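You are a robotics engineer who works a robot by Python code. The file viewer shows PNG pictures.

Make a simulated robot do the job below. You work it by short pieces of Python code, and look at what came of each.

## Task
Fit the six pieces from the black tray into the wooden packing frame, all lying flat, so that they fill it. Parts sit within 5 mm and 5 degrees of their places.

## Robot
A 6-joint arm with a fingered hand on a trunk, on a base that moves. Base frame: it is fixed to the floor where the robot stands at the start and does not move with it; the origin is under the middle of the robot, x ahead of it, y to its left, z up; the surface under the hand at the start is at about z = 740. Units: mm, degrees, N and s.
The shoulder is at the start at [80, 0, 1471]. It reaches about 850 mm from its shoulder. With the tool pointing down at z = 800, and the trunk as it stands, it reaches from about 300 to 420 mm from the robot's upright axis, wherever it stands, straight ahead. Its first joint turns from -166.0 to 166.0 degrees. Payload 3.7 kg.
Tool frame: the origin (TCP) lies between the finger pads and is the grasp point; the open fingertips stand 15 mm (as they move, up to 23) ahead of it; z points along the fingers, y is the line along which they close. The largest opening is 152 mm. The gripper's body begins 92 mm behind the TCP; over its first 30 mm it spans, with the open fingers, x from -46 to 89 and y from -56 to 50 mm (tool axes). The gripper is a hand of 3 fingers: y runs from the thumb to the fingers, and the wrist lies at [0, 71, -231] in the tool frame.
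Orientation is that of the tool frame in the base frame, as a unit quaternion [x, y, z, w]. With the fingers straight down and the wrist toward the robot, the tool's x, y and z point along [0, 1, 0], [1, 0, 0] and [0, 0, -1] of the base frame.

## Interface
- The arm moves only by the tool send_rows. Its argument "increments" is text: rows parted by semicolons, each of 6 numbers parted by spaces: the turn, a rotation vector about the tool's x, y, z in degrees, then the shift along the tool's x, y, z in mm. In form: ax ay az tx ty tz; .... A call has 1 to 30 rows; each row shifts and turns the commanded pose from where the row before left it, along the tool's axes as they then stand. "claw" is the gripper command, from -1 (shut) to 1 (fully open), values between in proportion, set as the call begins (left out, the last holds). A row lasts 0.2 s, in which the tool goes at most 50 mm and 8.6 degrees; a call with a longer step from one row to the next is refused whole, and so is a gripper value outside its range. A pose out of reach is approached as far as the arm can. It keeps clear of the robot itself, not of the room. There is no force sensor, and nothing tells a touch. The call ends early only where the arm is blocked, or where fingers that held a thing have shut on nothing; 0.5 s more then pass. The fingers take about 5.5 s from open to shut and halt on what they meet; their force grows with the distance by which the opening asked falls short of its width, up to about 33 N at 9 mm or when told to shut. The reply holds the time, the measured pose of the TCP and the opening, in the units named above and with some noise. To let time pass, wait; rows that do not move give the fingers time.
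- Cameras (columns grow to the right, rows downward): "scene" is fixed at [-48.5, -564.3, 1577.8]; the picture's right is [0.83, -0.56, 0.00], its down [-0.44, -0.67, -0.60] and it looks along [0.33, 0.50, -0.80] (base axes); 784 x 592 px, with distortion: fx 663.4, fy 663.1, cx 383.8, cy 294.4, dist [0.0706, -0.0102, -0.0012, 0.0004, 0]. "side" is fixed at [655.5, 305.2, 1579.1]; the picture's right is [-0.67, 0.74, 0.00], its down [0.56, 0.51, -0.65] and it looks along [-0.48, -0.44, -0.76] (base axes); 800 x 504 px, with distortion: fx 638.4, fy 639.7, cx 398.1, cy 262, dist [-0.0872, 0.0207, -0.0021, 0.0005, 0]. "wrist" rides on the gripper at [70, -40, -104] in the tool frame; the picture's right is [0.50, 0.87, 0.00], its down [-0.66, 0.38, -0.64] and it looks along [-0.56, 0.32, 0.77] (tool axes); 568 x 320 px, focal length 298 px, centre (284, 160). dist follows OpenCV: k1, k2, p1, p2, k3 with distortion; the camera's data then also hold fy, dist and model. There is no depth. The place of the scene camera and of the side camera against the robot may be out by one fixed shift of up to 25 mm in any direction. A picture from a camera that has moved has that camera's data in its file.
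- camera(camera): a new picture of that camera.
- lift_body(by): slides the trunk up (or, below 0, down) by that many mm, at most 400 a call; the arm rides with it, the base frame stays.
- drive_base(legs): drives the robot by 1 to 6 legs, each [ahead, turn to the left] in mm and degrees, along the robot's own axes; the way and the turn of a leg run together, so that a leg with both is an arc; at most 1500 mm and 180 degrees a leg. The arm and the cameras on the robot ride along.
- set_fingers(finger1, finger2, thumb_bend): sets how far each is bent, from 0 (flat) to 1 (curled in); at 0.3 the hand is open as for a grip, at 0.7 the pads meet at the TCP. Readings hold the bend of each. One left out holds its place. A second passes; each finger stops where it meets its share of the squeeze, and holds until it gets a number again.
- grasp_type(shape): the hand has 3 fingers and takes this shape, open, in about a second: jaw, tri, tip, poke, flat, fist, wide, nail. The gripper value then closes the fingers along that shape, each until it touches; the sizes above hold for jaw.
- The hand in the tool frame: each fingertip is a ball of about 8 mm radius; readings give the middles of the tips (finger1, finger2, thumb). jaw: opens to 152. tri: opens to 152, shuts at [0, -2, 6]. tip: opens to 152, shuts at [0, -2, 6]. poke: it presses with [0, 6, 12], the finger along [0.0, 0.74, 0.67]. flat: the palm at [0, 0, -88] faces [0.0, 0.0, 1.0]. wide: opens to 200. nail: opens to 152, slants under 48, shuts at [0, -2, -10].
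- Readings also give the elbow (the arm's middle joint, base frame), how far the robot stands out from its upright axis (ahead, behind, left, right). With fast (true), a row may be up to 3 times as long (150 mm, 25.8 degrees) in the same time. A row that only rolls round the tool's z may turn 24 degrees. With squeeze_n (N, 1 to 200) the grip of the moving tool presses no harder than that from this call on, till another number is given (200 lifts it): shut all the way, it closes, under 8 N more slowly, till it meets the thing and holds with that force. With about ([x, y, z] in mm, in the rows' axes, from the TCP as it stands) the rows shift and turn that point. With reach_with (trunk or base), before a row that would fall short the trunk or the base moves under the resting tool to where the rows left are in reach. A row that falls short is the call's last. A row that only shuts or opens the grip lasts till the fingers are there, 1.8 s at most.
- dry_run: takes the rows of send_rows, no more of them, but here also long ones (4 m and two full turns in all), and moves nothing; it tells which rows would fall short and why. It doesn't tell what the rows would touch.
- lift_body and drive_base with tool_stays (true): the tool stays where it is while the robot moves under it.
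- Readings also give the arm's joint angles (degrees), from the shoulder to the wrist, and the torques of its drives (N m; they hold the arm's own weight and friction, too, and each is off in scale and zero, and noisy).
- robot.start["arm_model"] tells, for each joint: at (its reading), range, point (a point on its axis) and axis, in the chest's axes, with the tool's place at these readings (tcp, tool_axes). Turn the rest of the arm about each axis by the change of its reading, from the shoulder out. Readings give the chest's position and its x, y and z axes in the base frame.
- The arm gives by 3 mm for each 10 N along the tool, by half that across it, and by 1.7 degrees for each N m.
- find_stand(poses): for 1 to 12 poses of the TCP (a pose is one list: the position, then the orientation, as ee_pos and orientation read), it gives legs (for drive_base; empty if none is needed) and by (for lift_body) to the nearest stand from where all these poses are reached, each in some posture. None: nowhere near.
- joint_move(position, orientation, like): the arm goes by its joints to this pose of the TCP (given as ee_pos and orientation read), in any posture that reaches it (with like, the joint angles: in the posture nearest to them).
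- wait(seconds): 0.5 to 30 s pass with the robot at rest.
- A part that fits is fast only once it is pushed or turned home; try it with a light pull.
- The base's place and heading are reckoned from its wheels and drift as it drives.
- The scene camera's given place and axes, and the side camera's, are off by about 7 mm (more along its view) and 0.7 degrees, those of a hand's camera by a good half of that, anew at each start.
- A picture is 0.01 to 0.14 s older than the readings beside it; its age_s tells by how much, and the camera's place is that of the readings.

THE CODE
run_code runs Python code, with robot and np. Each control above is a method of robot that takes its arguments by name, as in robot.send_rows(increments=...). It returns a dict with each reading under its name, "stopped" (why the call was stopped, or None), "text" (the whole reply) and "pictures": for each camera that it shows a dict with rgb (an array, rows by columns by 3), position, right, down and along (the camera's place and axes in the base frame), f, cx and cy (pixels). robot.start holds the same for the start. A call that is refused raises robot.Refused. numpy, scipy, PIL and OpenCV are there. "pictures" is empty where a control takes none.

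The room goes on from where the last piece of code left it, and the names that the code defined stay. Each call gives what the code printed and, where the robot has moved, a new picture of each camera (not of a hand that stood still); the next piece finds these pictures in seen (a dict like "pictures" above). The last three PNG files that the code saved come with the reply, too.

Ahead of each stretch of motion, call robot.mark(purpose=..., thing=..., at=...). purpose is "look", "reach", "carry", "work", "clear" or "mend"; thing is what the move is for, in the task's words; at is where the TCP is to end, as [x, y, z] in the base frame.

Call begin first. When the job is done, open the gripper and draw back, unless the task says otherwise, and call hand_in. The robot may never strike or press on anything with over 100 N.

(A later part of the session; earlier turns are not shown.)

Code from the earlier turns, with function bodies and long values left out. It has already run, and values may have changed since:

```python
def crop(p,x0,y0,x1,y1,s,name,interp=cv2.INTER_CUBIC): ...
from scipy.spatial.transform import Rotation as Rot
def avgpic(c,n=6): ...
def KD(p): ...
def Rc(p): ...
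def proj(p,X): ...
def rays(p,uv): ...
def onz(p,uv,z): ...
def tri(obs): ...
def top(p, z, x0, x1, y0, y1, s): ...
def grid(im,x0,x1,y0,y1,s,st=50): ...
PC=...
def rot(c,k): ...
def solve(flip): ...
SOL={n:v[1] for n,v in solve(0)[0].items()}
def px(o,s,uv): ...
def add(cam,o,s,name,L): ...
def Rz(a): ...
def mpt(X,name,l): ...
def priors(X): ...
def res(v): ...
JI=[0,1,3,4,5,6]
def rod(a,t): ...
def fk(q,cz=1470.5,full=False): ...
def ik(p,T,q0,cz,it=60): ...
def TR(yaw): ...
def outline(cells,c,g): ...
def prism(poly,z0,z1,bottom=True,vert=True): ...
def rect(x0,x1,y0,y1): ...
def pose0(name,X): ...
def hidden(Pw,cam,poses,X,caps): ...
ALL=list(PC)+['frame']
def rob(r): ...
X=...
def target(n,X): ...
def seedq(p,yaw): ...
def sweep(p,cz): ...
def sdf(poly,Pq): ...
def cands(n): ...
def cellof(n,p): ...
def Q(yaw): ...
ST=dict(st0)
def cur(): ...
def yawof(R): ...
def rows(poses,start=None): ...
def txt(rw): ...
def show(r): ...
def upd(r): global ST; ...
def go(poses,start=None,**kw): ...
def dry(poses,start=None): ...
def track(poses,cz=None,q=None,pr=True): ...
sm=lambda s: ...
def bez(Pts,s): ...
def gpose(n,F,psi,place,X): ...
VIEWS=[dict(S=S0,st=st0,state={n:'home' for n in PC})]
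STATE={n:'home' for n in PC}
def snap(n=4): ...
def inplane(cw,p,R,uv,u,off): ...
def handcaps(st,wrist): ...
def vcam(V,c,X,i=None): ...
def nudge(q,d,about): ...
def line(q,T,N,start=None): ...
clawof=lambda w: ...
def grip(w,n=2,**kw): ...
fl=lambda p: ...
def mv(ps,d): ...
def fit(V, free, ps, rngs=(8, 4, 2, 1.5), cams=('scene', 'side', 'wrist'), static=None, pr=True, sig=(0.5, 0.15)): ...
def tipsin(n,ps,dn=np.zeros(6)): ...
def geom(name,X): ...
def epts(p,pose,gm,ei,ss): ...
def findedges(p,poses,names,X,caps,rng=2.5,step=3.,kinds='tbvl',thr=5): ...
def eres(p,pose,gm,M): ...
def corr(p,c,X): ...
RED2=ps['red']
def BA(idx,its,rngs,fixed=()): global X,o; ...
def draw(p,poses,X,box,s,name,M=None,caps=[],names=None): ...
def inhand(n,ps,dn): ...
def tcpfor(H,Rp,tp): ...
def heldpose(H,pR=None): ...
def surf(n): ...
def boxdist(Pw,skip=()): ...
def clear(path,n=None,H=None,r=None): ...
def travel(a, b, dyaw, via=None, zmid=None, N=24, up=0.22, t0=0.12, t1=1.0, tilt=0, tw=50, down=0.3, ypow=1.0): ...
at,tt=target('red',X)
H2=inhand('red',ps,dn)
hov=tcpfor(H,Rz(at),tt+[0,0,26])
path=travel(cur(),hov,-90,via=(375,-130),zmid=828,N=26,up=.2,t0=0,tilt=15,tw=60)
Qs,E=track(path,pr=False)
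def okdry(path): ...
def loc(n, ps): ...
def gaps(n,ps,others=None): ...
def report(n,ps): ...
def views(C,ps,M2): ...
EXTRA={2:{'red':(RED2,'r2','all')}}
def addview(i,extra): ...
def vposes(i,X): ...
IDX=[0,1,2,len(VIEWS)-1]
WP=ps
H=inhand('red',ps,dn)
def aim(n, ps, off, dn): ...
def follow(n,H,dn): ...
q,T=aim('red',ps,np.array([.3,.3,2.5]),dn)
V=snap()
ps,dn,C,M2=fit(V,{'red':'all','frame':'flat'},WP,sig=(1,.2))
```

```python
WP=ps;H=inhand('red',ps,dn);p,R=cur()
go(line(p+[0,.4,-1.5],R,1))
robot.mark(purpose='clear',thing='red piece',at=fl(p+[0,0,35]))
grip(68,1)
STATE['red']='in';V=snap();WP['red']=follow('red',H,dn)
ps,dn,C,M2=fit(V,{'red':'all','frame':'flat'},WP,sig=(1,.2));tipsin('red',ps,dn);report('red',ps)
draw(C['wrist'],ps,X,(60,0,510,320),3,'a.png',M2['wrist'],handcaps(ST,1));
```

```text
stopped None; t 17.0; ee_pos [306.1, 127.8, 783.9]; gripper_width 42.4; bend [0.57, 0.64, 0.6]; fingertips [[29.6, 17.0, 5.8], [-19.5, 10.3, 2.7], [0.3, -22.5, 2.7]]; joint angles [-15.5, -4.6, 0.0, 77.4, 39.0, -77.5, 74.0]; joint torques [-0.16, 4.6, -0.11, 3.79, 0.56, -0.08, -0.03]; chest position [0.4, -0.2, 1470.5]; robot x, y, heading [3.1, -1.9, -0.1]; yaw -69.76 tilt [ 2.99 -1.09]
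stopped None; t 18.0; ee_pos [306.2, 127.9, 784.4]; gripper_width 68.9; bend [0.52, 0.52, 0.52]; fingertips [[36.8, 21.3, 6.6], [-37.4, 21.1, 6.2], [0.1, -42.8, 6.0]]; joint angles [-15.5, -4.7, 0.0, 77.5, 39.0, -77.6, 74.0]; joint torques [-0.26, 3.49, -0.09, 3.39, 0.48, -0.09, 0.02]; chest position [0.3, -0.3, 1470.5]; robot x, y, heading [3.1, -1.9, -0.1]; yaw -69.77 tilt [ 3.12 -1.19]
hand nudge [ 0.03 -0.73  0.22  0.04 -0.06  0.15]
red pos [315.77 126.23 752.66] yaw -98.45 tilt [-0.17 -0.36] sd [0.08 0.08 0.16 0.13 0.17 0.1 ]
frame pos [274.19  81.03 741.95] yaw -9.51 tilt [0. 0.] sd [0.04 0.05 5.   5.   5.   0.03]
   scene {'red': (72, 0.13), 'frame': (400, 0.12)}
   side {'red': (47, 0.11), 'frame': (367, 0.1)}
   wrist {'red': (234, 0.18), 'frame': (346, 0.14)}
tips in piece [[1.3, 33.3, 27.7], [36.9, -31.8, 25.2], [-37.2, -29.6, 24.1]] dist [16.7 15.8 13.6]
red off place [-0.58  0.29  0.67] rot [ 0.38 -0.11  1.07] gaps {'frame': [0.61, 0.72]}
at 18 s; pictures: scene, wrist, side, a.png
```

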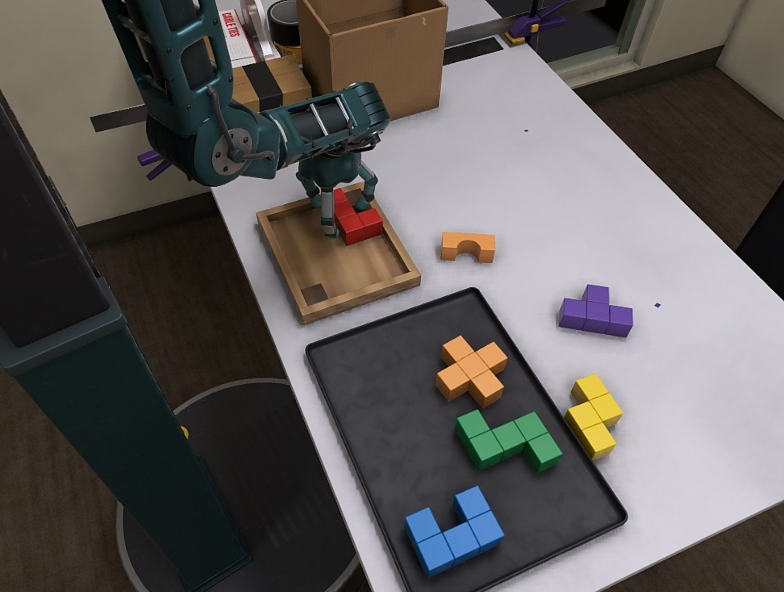

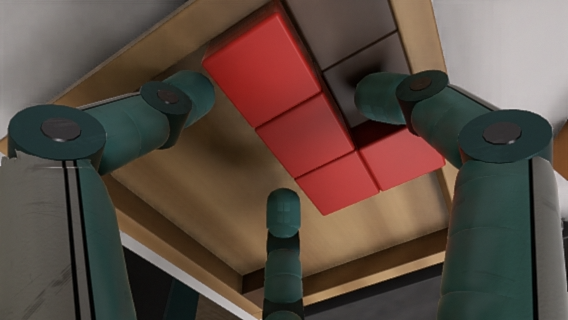

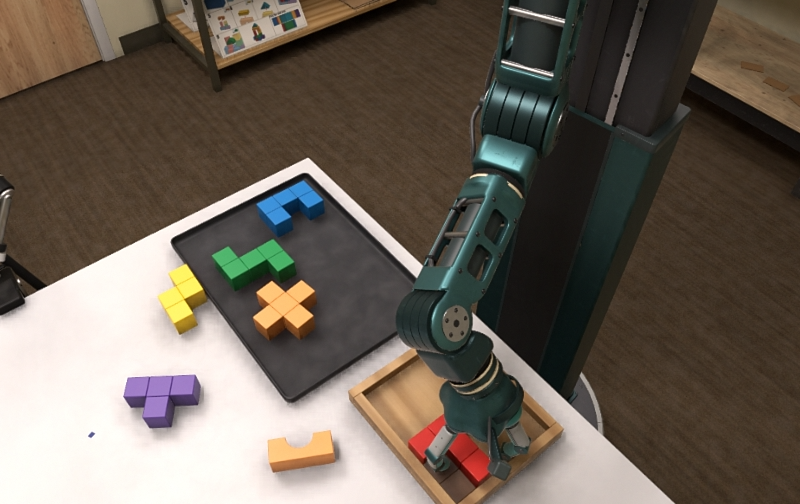

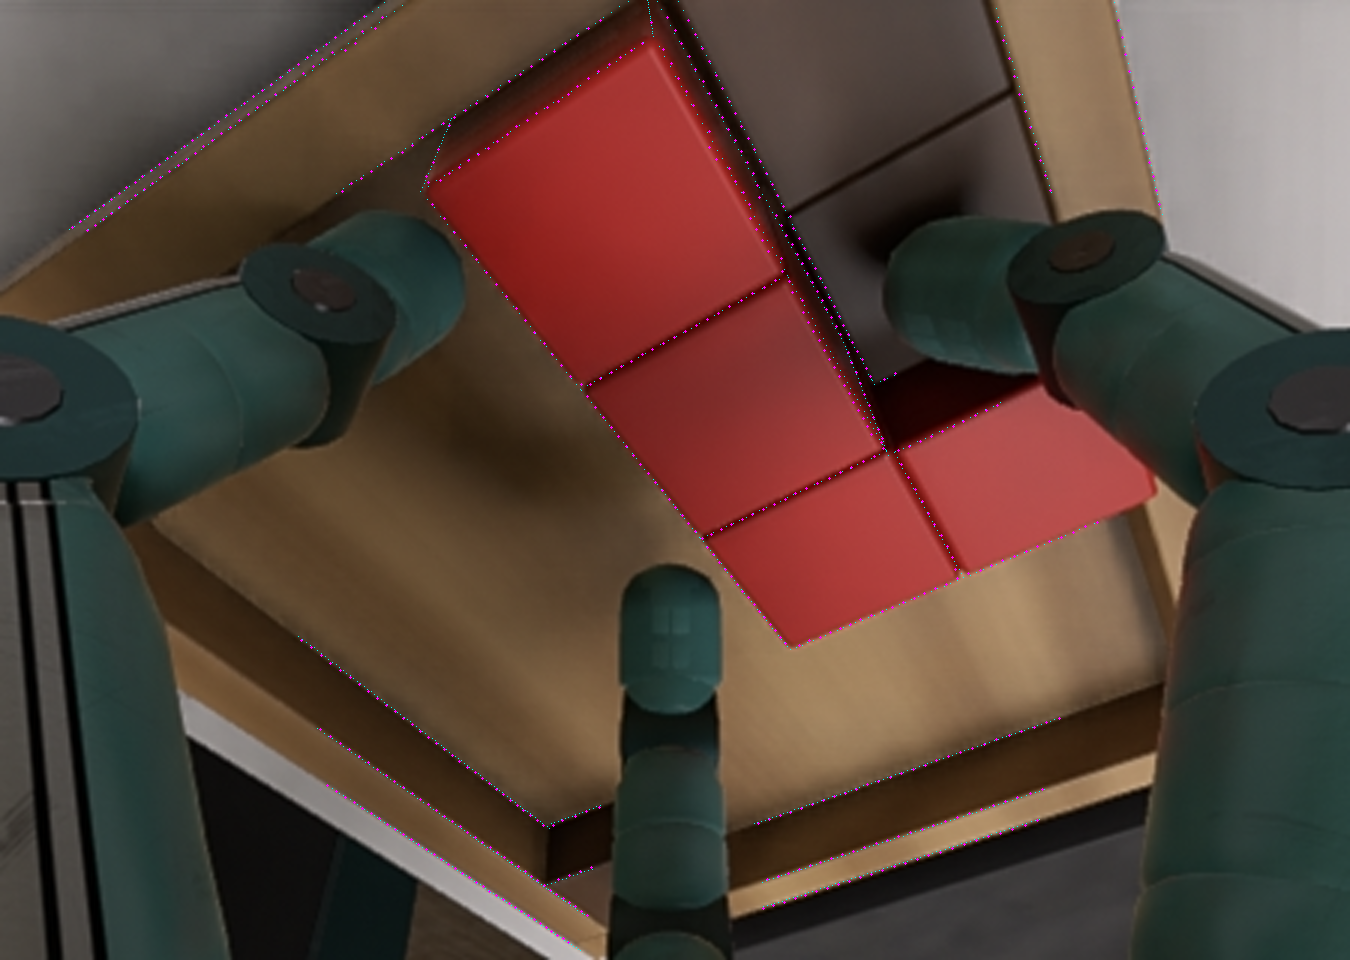

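```python
WP=ps;p,R=cur();Rf=ps['frame'][0]
q=p+Rf@[8.8,0,0]
robot.mark(purpose='work',thing='red piece',at=fl(q))
go(line(q,R,3));V=snap()
ps,dn,C,M2=fit(V,{'red':'all','frame':'flat'},WP,sig=(1,.2));tipsin('red',ps,dn);report('red',ps)
draw(C['wrist'],ps,X,(60,0,510,320),3,'a.png',M2['wrist'],handcaps(ST,1));
```

```text
stopped None; t 18.9; ee_pos [313.1, 124.8, 784.1]; gripper_width 68.8; bend [0.52, 0.52, 0.52]; fingertips [[36.8, 21.3, 6.6], [-37.4, 21.1, 6.2], [0.1, -42.8, 6.0]]; joint angles [-14.5, -3.4, 0.0, 76.2, 38.9, -78.1, 73.2]; joint torques [0.43, 4.99, 0.02, 3.52, 0.36, -0.07, -0.05]; chest position [0.4, -0.2, 1470.5]; robot x, y, heading [3.1, -1.9, -0.1]; yaw -69.88 tilt [ 3.01 -1.21]
hand nudge [-1.13 -0.01 -0.26  0.1  -0.07  0.12]
red pos [316.84 125.82 752.58] yaw -99.54 tilt [-0.15 -0.24] sd [0.09 0.09 0.16 0.14 0.2  0.12]
frame pos [274.2   81.04 741.95] yaw -9.52 tilt [0. 0.] sd [0.04 0.05 5.   5.   5.   0.03]
   scene {'red': (63, 0.18), 'frame': (402, 0.12)}
   side {'red': (38, 0.19), 'frame': (375, 0.11)}
   wrist {'red': (202, 0.22), 'frame': (337, 0.16)}
tips in piece [[2.0, 38.2, 27.0], [38.7, -26.3, 24.5], [-35.4, -25.3, 23.5]] dist [16.  10.3  9.3]
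red off place [0.54 0.06 0.59] rot [ 0.26 -0.1  -0.03] gaps {'frame': [1.24, 1.27]}
at 19 s; pictures: scene, wrist, side, a.png
```

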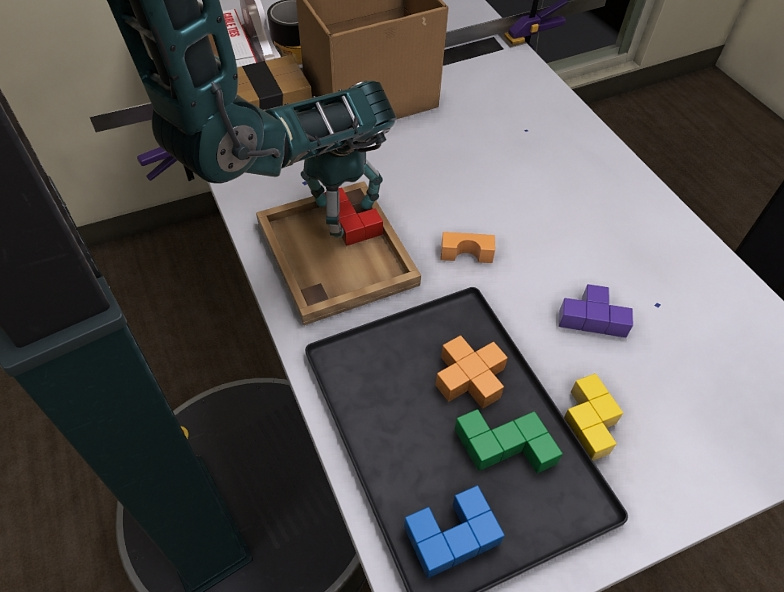

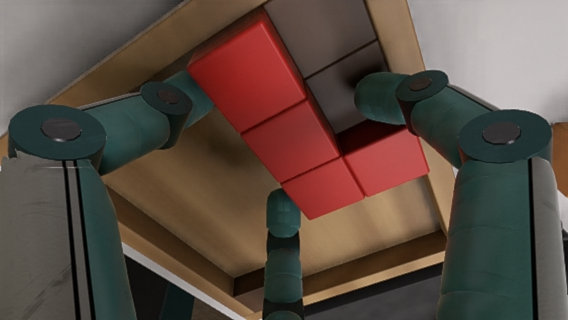

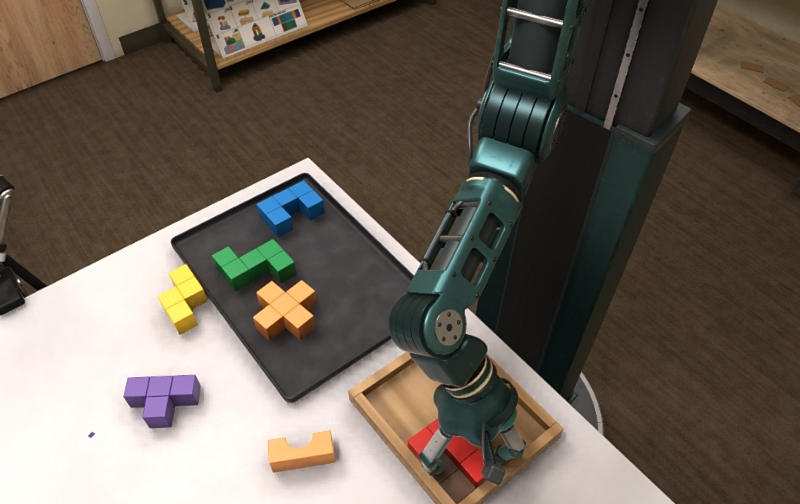

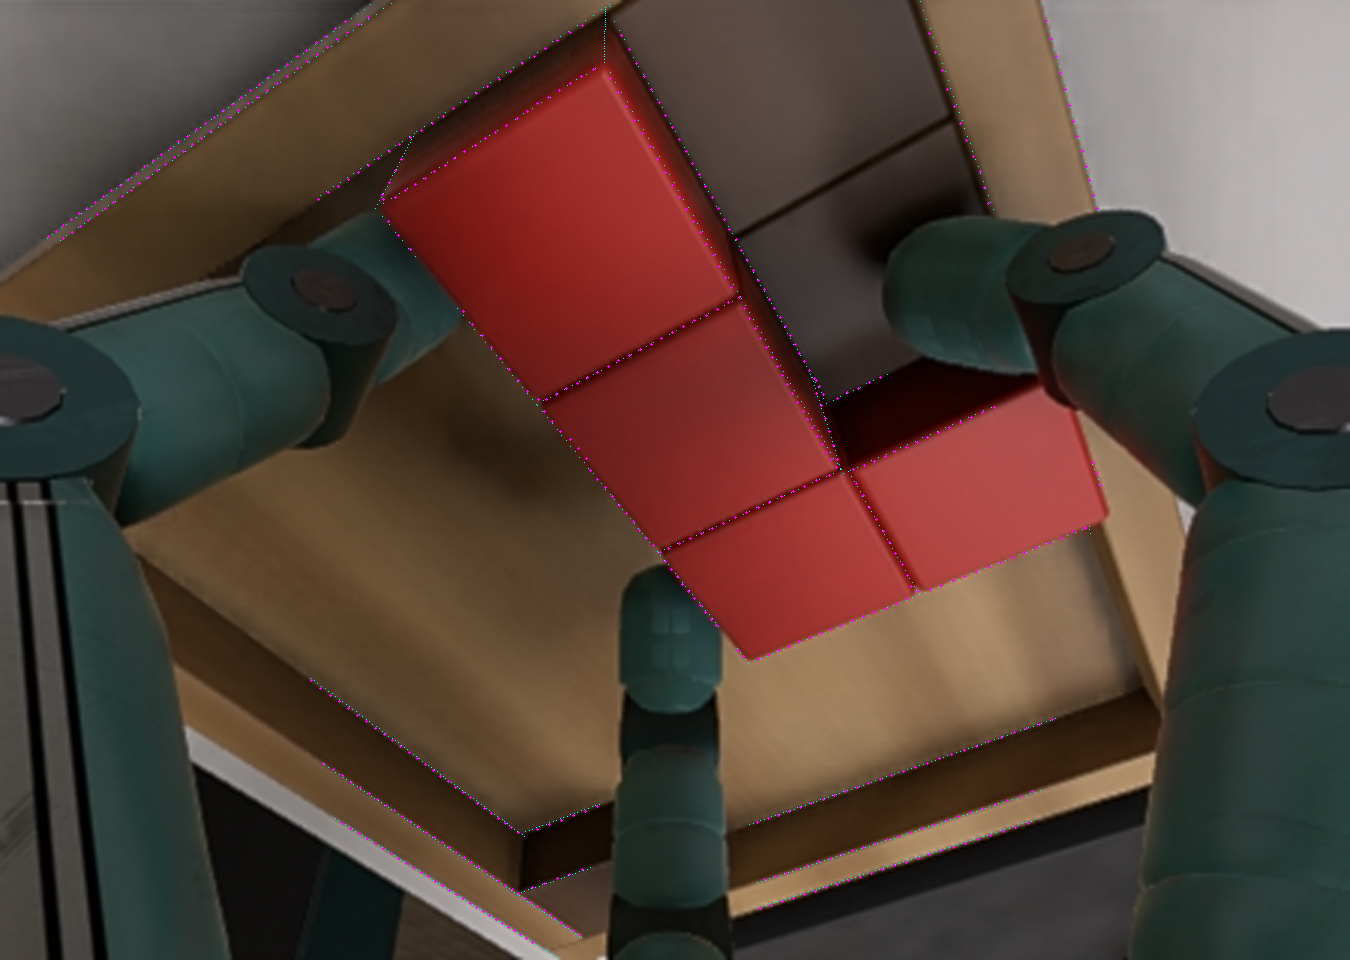

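```python
WP=ps;p,R=cur()
pg,yg=gpose('blue',(0,-8),30,0,X)
a0=(p+Rf@[-2.5,0,1.5],R)
path=[a0]+travel(a0,(np.array([pg[0],pg[1],856.]),TR(yg)),90,via=(365,-150),zmid=856,N=27,up=.2,t0=.1,tilt=17,tw=62)
# climb to 826 first, and to 856 only on the far half
for k in range(1,len(path)):
    u=k/27;path[k][0][2]=a0[0][2]+(826-a0[0][2])*sm(u/.2)+30*sm((u-.55)/.45)
Qs,E=track(path,pr=False);print(Qs[:,5].min(),Qs[:,3].min(),E.max());clear(path)
if okdry(path) and E.max()<.5 and Qs[:,5].min()>-112:
    robot.mark(purpose='reach',thing='blue piece',at=fl([pg[0],pg[1],778]))
    go(path);upd(robot.lift_body(by=-50));CMD=(np.array([pg[0],pg[1],806.]),TR(yg))
    V=snap();ps,dn,C,M2=fit(V,{'blue':'flat','red':'flat','frame':'flat'},WP,sig=(1.5,.2));tipsin('blue',ps,dn);report('red',ps)
    draw(C['wrist'],ps,X,(0,0,568,320),2.5,'a.png',M2['wrist'],handcaps(ST,1))
```

```text
-106.95710009964814 54.749485920792154 0.03429154281134545
clearance 3r 3r 4r 11r 20r 25r 25r 24r 24r 25r 40f 45f 32f 38f 41o 41o 40o 35o 36o 39o 43g 47g 52b 55b 58b 61b 63b 64b
every row is in reach
stopped None; t 24.9; ee_pos [154.5, -419.0, 856.2]; gripper_width 68.5; bend [0.52, 0.52, 0.52]; fingertips [[36.8, 21.3, 6.6], [-37.4, 21.1, 6.2], [0.1, -42.8, 6.0]]; joint angles [70.4, 23.5, 0.0, 55.5, -40.5, -81.0, -83.6]; joint torques [-0.43, 10.15, 0.09, 3.96, -0.6, -0.22, 0.01]; chest position [0.3, -0.6, 1470.5]; robot x, y, heading [3.1, -1.9, -0.1]; yaw 20.62 tilt [0.07 0.09]
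stopped None; t 26.1; ee_pos [153.4, -419.0, 807.5]; gripper_width 68.5; bend [0.52, 0.52, 0.52]; fingertips [[36.8, 21.3, 6.6], [-37.4, 21.1, 6.2], [0.1, -42.8, 6.0]]; joint angles [70.4, 23.3, 0.0, 56.1, -40.5, -81.4, -83.8]; joint torques [-0.02, 11.06, 0.04, 3.45, -0.6, -0.02, 0.08]; chest position [0.5, 0.1, 1419.8]; robot x, y, heading [3.1, -1.9, -0.1]; yaw 20.36 tilt [0.07 0.09]
hand nudge [-0.16 -0.82  0.43 -0.04  0.14  0.03]
blue pos [ 155.2  -411.96  745.73] yaw -9.45 tilt [0. 0.] sd [0.12 0.13 5.   5.   5.   0.13]
red pos [317.11 125.95 752.58] yaw -99.70 tilt [-0.15 -0.24] sd [0.09 0.09 5.   5.   5.   0.15]
frame pos [274.19  81.04 741.95] yaw -9.51 tilt [0. 0.] sd [0.04 0.04 5.   5.   5.   0.03]
   scene {'blue': (50, 0.2), 'frame': (54, 0.12)}
   side {'blue': (99, 0.09), 'red': (113, 0.1), 'frame': (617, 0.1)}
   wrist {'blue': (200, 0.11), 'green': (18, 0.06)}
tips in piece [[-0.5, 34.5, 55.7], [36.3, -30.0, 56.0], [-37.8, -29.3, 56.1]] dist [17.5 14.  13.3]
red off place [0.8  0.23 0.59] rot [ 0.26 -0.1  -0.19] gaps {'frame': [0.88, 0.91]}
at 26 s; pictures: scene, wrist, side, a.png
```

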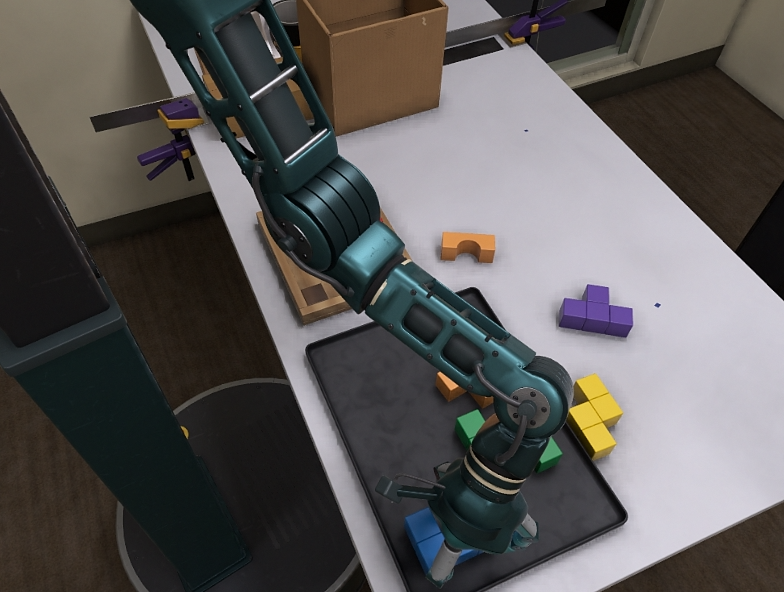

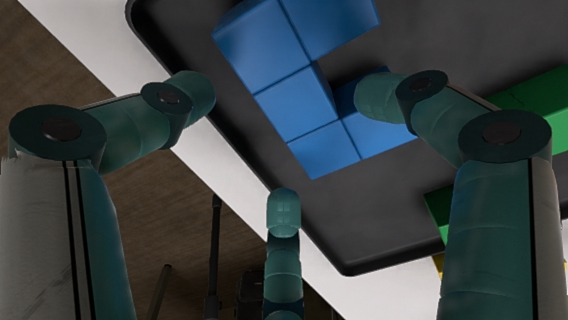

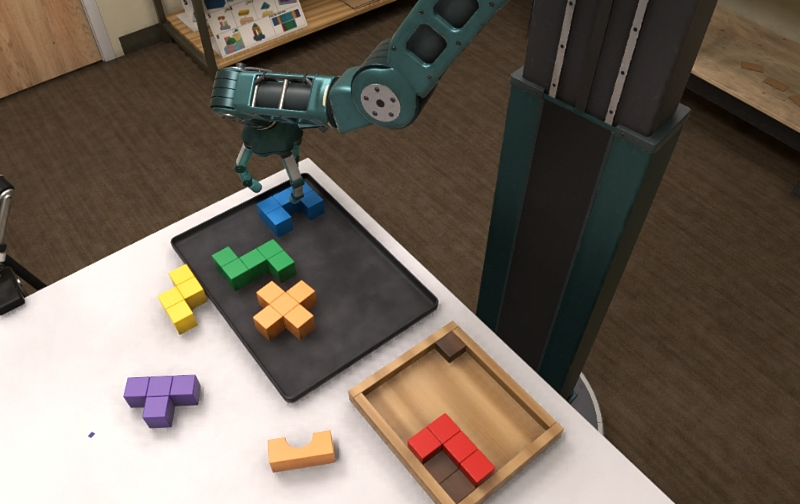

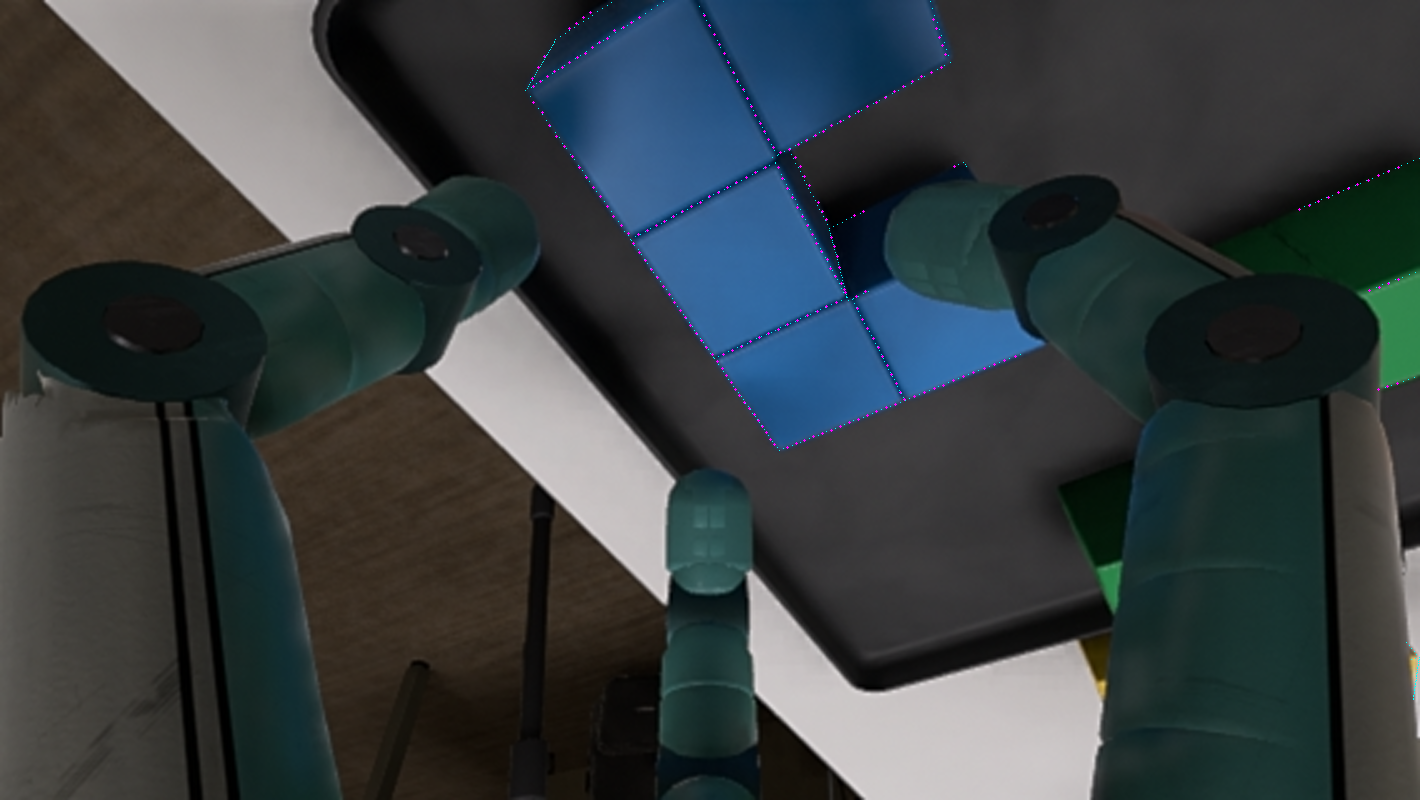

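```python
WP=ps;p,R=cur();q=np.array([pg[0],pg[1],778.])-dn[:3]
go(line(q,TR(yg),5));grip(39,1,squeeze_n=15)
V=snap();ps,dn,C,M2=fit(V,{'blue':'all'},WP,rngs=(10,5,2,1.5),sig=(1.5,.2));tipsin('blue',ps,dn)
draw(C['wrist'],ps,X,(0,0,568,320),2.5,'a.png',M2['wrist'],handcaps(ST,1))
H=inhand('blue',ps,dn);at,tt=target('blue',X)
hov=tcpfor(H,Rz(at),tt+[0,0,43]);print(hov[0],yawof(hov[1]))
path=travel(cur(),hov,180,via=(275,-130),zmid=830,N=40,up=.18,t0=.08)
Qs,E=track(path,pr=False);print(Qs[::3][:,JI].round(),E.max());clear(path,'blue',H)
print(robot.dry_run(increments=txt(rows(path[1::2])))['text'])
```

```text
stopped None; t 27.4; ee_pos [154.6, -418.8, 777.1]; gripper_width 68.5; bend [0.52, 0.52, 0.52]; fingertips [[36.8, 21.3, 6.6], [-37.4, 21.1, 6.2], [0.1, -42.8, 6.0]]; joint angles [70.3, 26.9, 0.0, 42.9, -41.8, -74.2, -77.2]; joint torques [0.06, 10.93, 0.03, 3.77, -0.55, -0.11, 0.03]; chest position [0.6, -0.1, 1419.8]; robot x, y, heading [3.1, -1.9, -0.1]; yaw 20.36 tilt [0.07 0.09]
stopped None; t 28.7; ee_pos [154.4, -418.8, 777.4]; gripper_width 41.9; bend [0.57, 0.64, 0.6]; fingertips [[28.4, 16.5, 6.2], [-19.3, 10.9, 3.2], [0.4, -22.4, 4.0]]; joint angles [70.3, 26.9, 0.0, 42.9, -41.8, -74.2, -77.4]; joint torques [0.1, 11.19, -0.08, 3.15, -0.43, -0.23, 0.01]; chest position [0.5, -0.1, 1419.8]; robot x, y, heading [3.1, -1.9, -0.1]; yaw 20.36 tilt [0.07 0.09]
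hand nudge [-1.13  0.14  1.02 -0.03  0.2  -0.01]
blue pos [ 155.94 -408.5   746.54] yaw -9.31 tilt [0.02 1.33] sd [0.14 0.16 0.21 0.25 0.14 0.16]
   scene {'blue': (45, 0.2)}
   side {'blue': (92, 0.09)}
   wrist {'blue': (191, 0.22), 'green': (33, 0.12), 'yellow': (1, 0.98)}
tips in piece [[-0.6, 21.8, 26.3], [18.1, -22.5, 28.1], [-20.6, -21.8, 27.4]] dist [5.8 6.5 5.8]
[257.27481745 181.66418791 826.62774506] -159.8141016357883
[[  70.   26.   45.  -42.  -75.  -78.]
 [  70.   23.   57.  -40.  -81.  -85.]
 [  69.   17.   72.  -40.  -83.  -97.]
 [  65.    9.   83.  -38.  -80. -106.]
 [  60.   -0.   94.  -36.  -76. -115.]
 [  51.  -10.  104.  -33.  -71. -123.]
 [  39.  -19.  111.  -31.  -67. -127.]
 [  20.  -26.  115.  -32.  -65. -125.]
 [  -6.  -28.  117.  -35.  -67. -119.]
 [ -29.  -27.  116.  -36.  -71. -115.]
 [ -44.  -24.  114.  -35.  -71. -117.]
 [ -52.  -20.  111.  -33.  -69. -123.]
 [ -56.  -17.  109.  -30.  -65. -131.]
 [ -56.  -17.  109.  -26.  -61. -138.]] 0.009660662442804089
clearance 29g 29g 29g 29g 28g 29g 32g 31g 28g 24g 21g 21g 20g 22g 27o 25o 28o 37o 44o 46o 46o 42f 30f 28f 28f 28f 28f 28f 28f 28f 16r 12r 11r 11r 10r 10r 10r 9r 9r 9r
would fall short: row 11, 12, 13, 14, 15, 16, 17, 18, 19, 20 (row 11: the arm would meet the robot's body; short by 41.0 mm and 10.0 degrees; another posture of the arm reaches the last pose; with reach_with the robot looks for a place from which the rows are in reach)
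fingertips at the last pose, as now bent (base frame): [[248.0, 149.0, 818.0], [237.0, 196.0, 820.0], [275.0, 190.0, 819.0]]
at 29 s; pictures: scene, wrist, side, a.png
```

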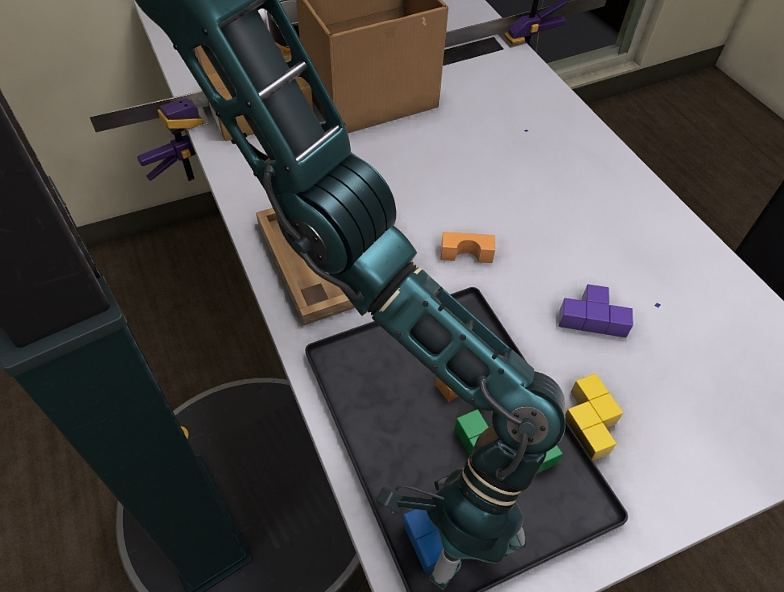

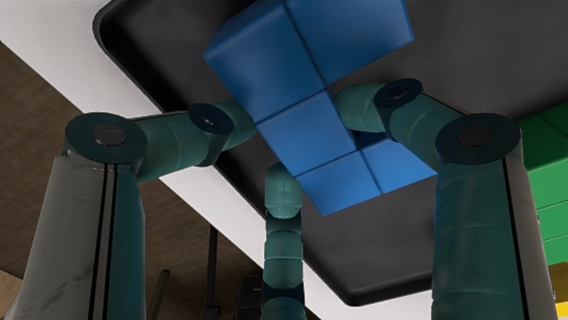

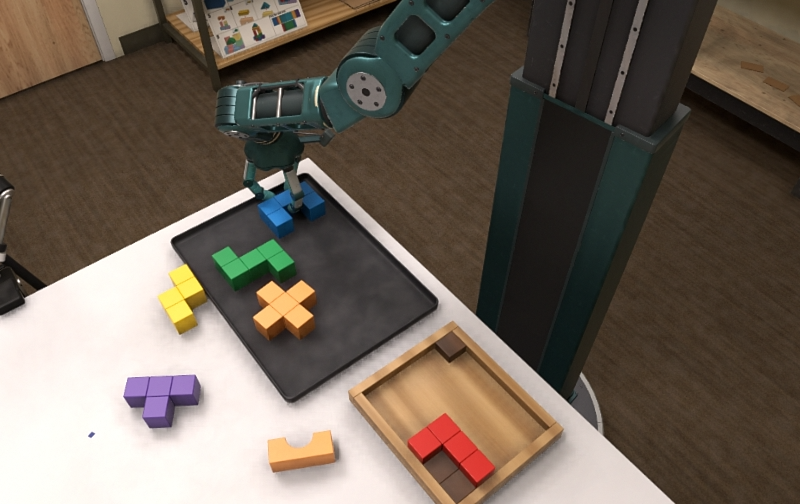

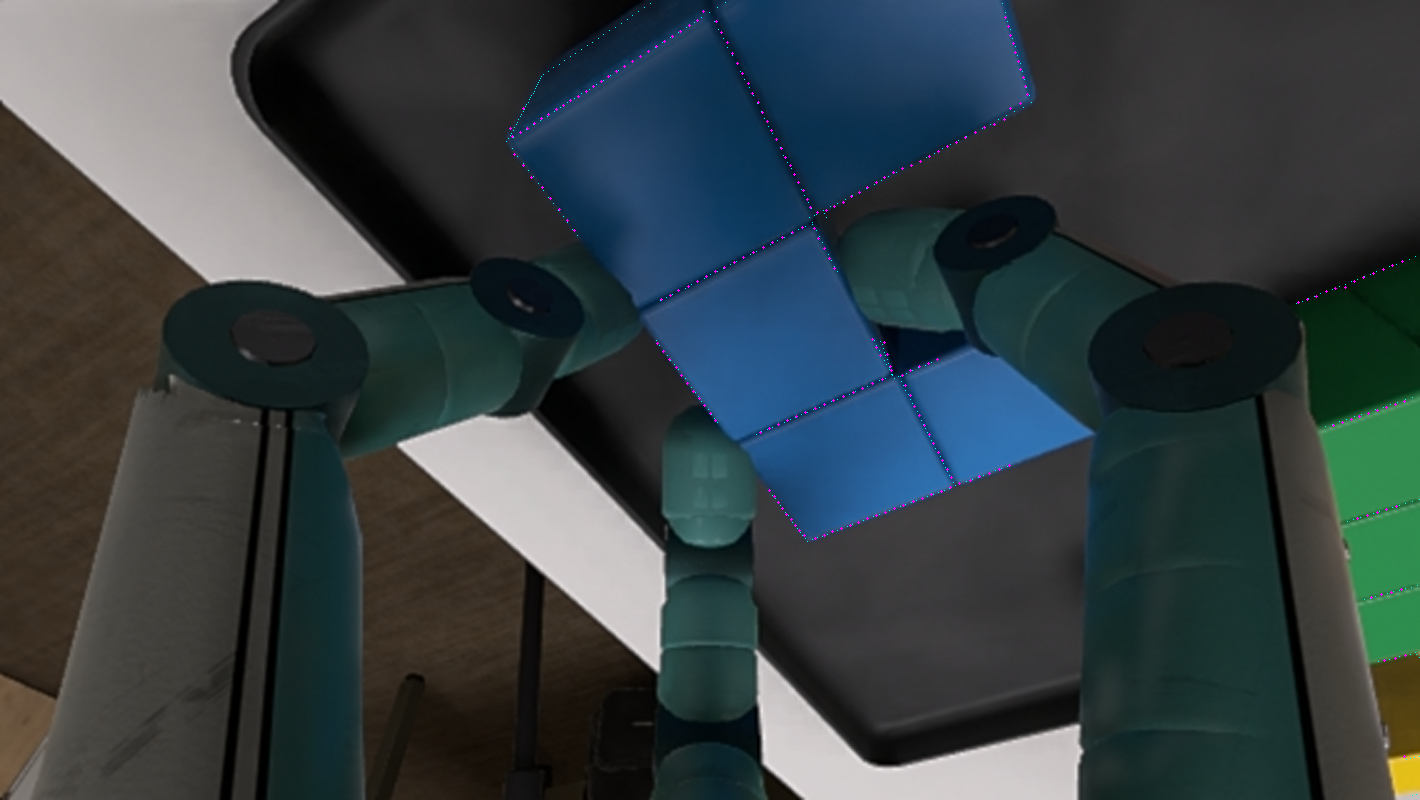

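```python
WP=ps
robot.mark(purpose='carry',thing='blue piece',at=fl(hov[0]-[0,0,42]))
p,R=cur();go(line(p+[0,0,42],R,6))
STATE['blue']='held';V=snap();WP['blue']=follow('blue',H,dn)
ps,dn,C,M2=fit(V,{'blue':'all'},WP,rngs=(10,5,2,1.5),sig=(1.5,.2));tipsin('blue',ps,dn)
H=inhand('blue',ps,dn);WP=ps
hov=tcpfor(H,Rz(at),tt+[0,0,42]);print(hov[0],yawof(hov[1]))
for via in((350,-100),(390,-90),(430,-80)):
    path=travel(cur(),hov,180,via=via,zmid=830,N=30,up=.2,t0=0)
    Qs,E=track(path,pr=False);print(via,Qs[:,1].min(),E.max());clear(path,'blue',H);dry(path)
```

```text
stopped None; t 30.2; ee_pos [154.7, -416.7, 819.2]; gripper_width 41.9; bend [0.57, 0.64, 0.6]; fingertips [[28.4, 16.5, 6.2], [-19.3, 10.9, 3.2], [-0.5, -22.0, 3.2]]; joint angles [70.3, 22.5, 0.0, 60.2, -40.2, -83.9, -85.8]; joint torques [0.0, 11.59, -0.08, 3.97, -0.61, -0.19, -0.01]; chest position [0.6, -0.2, 1419.8]; robot x, y, heading [3.1, -1.9, -0.1]; yaw 20.36 tilt [0.16 0.03]
hand nudge [-0.29 -0.24  0.48 -0.01  0.02 -0.13]
blue pos [ 155.53 -408.29  787.42] yaw -9.44 tilt [1.08 3.01] sd [0.14 0.14 0.2  0.24 0.14 0.11]
   scene {'blue': (46, 0.22)}
   side {'blue': (97, 0.07)}
   wrist {'blue': (201, 0.19), 'green': (44, 0.08)}
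tips in piece [[0.3, 22.7, 27.4], [19.1, -21.6, 28.1], [-18.8, -21.6, 27.7]] dist [6.7 5.6 5.6]
[256.30404616 181.09750195 825.72411031] -159.8701620242002
(350, -100) -21.656461699606762 0.010859715040421292
clearance 29g 26g 25g 23g 19g 19g 18g 19g 19o 18o 19o 21o 23o 31o 34f 27f 27f 28f 28f 26r 19r 13r 12r 12r 11r 10r 9r 9r 8r 8r
30 rows, max turn 7.8 shift 30.7 would fall short: row 19, 20, 21 (row 19: the arm would meet the robot's body; short by 26.0 mm and 7.0 degrees; another posture of the arm reaches the last pose; with reach_with the robot looks for a place from which the rows are in reach)
fingertips at the last pose, as now bent (base frame): [[247.0, 146.0, 819.0], [236.0, 193.0, 819.0], [274.0, 187.0, 819.0]]
(390, -90) -18.72361864611855 0.008590878262559155
clearance 29g 25g 23g 20g 18g 18g 18g 19g 18o 19o 19o 20o 20o 25o 29f 27f 27f 28f 23r 15r 13r 13r 12r 12r 11r 10r 9r 9r 8r 8r
30 rows, max turn 7.8 shift 31.2 every row is in reach
fingertips at the last pose, as now bent (base frame): [[247.0, 147.0, 819.0], [236.0, 194.0, 820.0], [274.0, 187.0, 819.0]]
(430, -80) -16.259091254670018 0.007343773304816844
clearance 28g 24g 21g 18g 17g 17g 18g 17o 17o 18o 19o 19o 20o 20o 27f 27f 27f 28f 18r 13r 13r 13r 12r 11r 11r 10r 9r 9r 8r 8r
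30 rows, max turn 7.8 shift 31.9 every row is in reach
fingertips at the last pose, as now bent (base frame): [[247.0, 146.0, 819.0], [236.0, 193.0, 820.0], [273.0, 187.0, 819.0]]
at 30 s; pictures: scene, wrist, side
```

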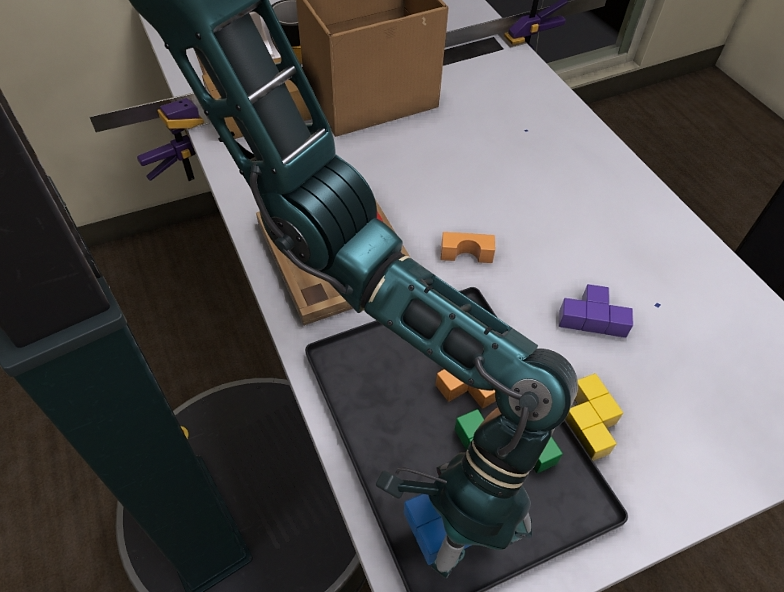

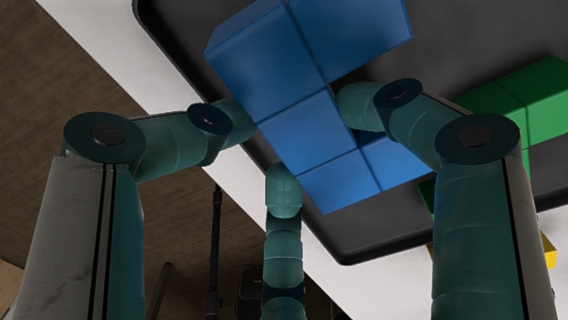

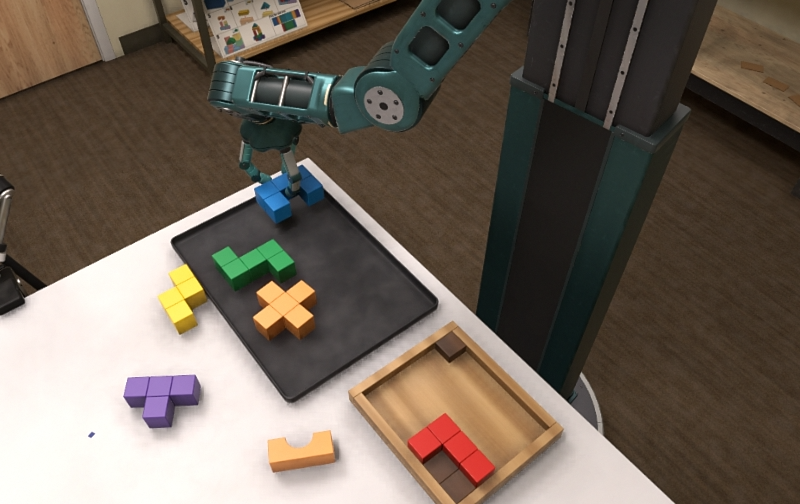

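```python
hov=tcpfor(H,Rz(at),tt+[0,0,43])
path=travel(cur(),hov,180,via=(415,-85),zmid=834,N=30,up=.2,t0=0)
if okdry(path):
    go(path);V=snap();WP['blue']=follow('blue',H,np.zeros(6))
    ps,dn,C,M2=fit(V,{'blue':'all','frame':'flat','red':'flat'},WP,rngs=(10,5,2,1.5),sig=(1.5,.2));tipsin('blue',ps,dn);report('blue',ps);report('red',ps);views(C,ps,M2)
```

```text
every row is in reach
stopped None; t 36.5; ee_pos [254.2, 181.8, 823.9]; gripper_width 41.9; bend [0.57, 0.64, 0.6]; fingertips [[28.4, 16.5, 6.2], [-19.3, 10.9, 3.2], [-0.5, -22.0, 3.2]]; joint angles [-56.3, -15.8, 0.0, 108.1, -25.6, -63.8, -139.5]; joint torques [-0.04, 2.38, 0.01, 4.62, -0.34, 0.4, -0.04]; chest position [0.7, 0.2, 1419.8]; robot x, y, heading [3.1, -1.9, -0.1]; yaw -159.60 tilt [-1.21 -3.35]
hand nudge [-2.01  1.98 -0.14 -0.02  0.16 -0.09]
blue pos [251.95 170.67 792.85] yaw 170.37 tilt [ 0.16 -0.32] sd [0.1  0.12 0.16 0.19 0.13 0.12]
frame pos [274.19  81.07 741.95] yaw -9.50 tilt [0. 0.] sd [0.04 0.04 5.   5.   5.   0.03]
red pos [317.14 125.86 752.58] yaw -99.69 tilt [-0.15 -0.24] sd [0.08 0.08 5.   5.   5.   0.12]
   scene {'blue': (99, 0.21), 'frame': (360, 0.11), 'red': (89, 0.15)}
   side {'blue': (70, 0.07), 'frame': (493, 0.09), 'red': (114, 0.1)}
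   wrist {'blue': (203, 0.2), 'frame': (106, 0.2), 'red': (7, 0.34)}
tips in piece [[2.2, 20.1, 26.8], [21.2, -24.1, 27.0], [-16.7, -24.3, 26.7]] dist [4.1 8.1 8.3]
blue off place [-2.62 -0.57 40.86] rot [ 0.29  0.21 -0.12] gaps {'frame': [-0.95, -0.89], 'red': [5.25, 5.08]}
red off place [0.85 0.11 0.59] rot [ 0.26 -0.1  -0.18] gaps {'frame': [0.83, 0.85]}
at 37 s; pictures: scene, wrist, side, a.png, b.png, c.png
```

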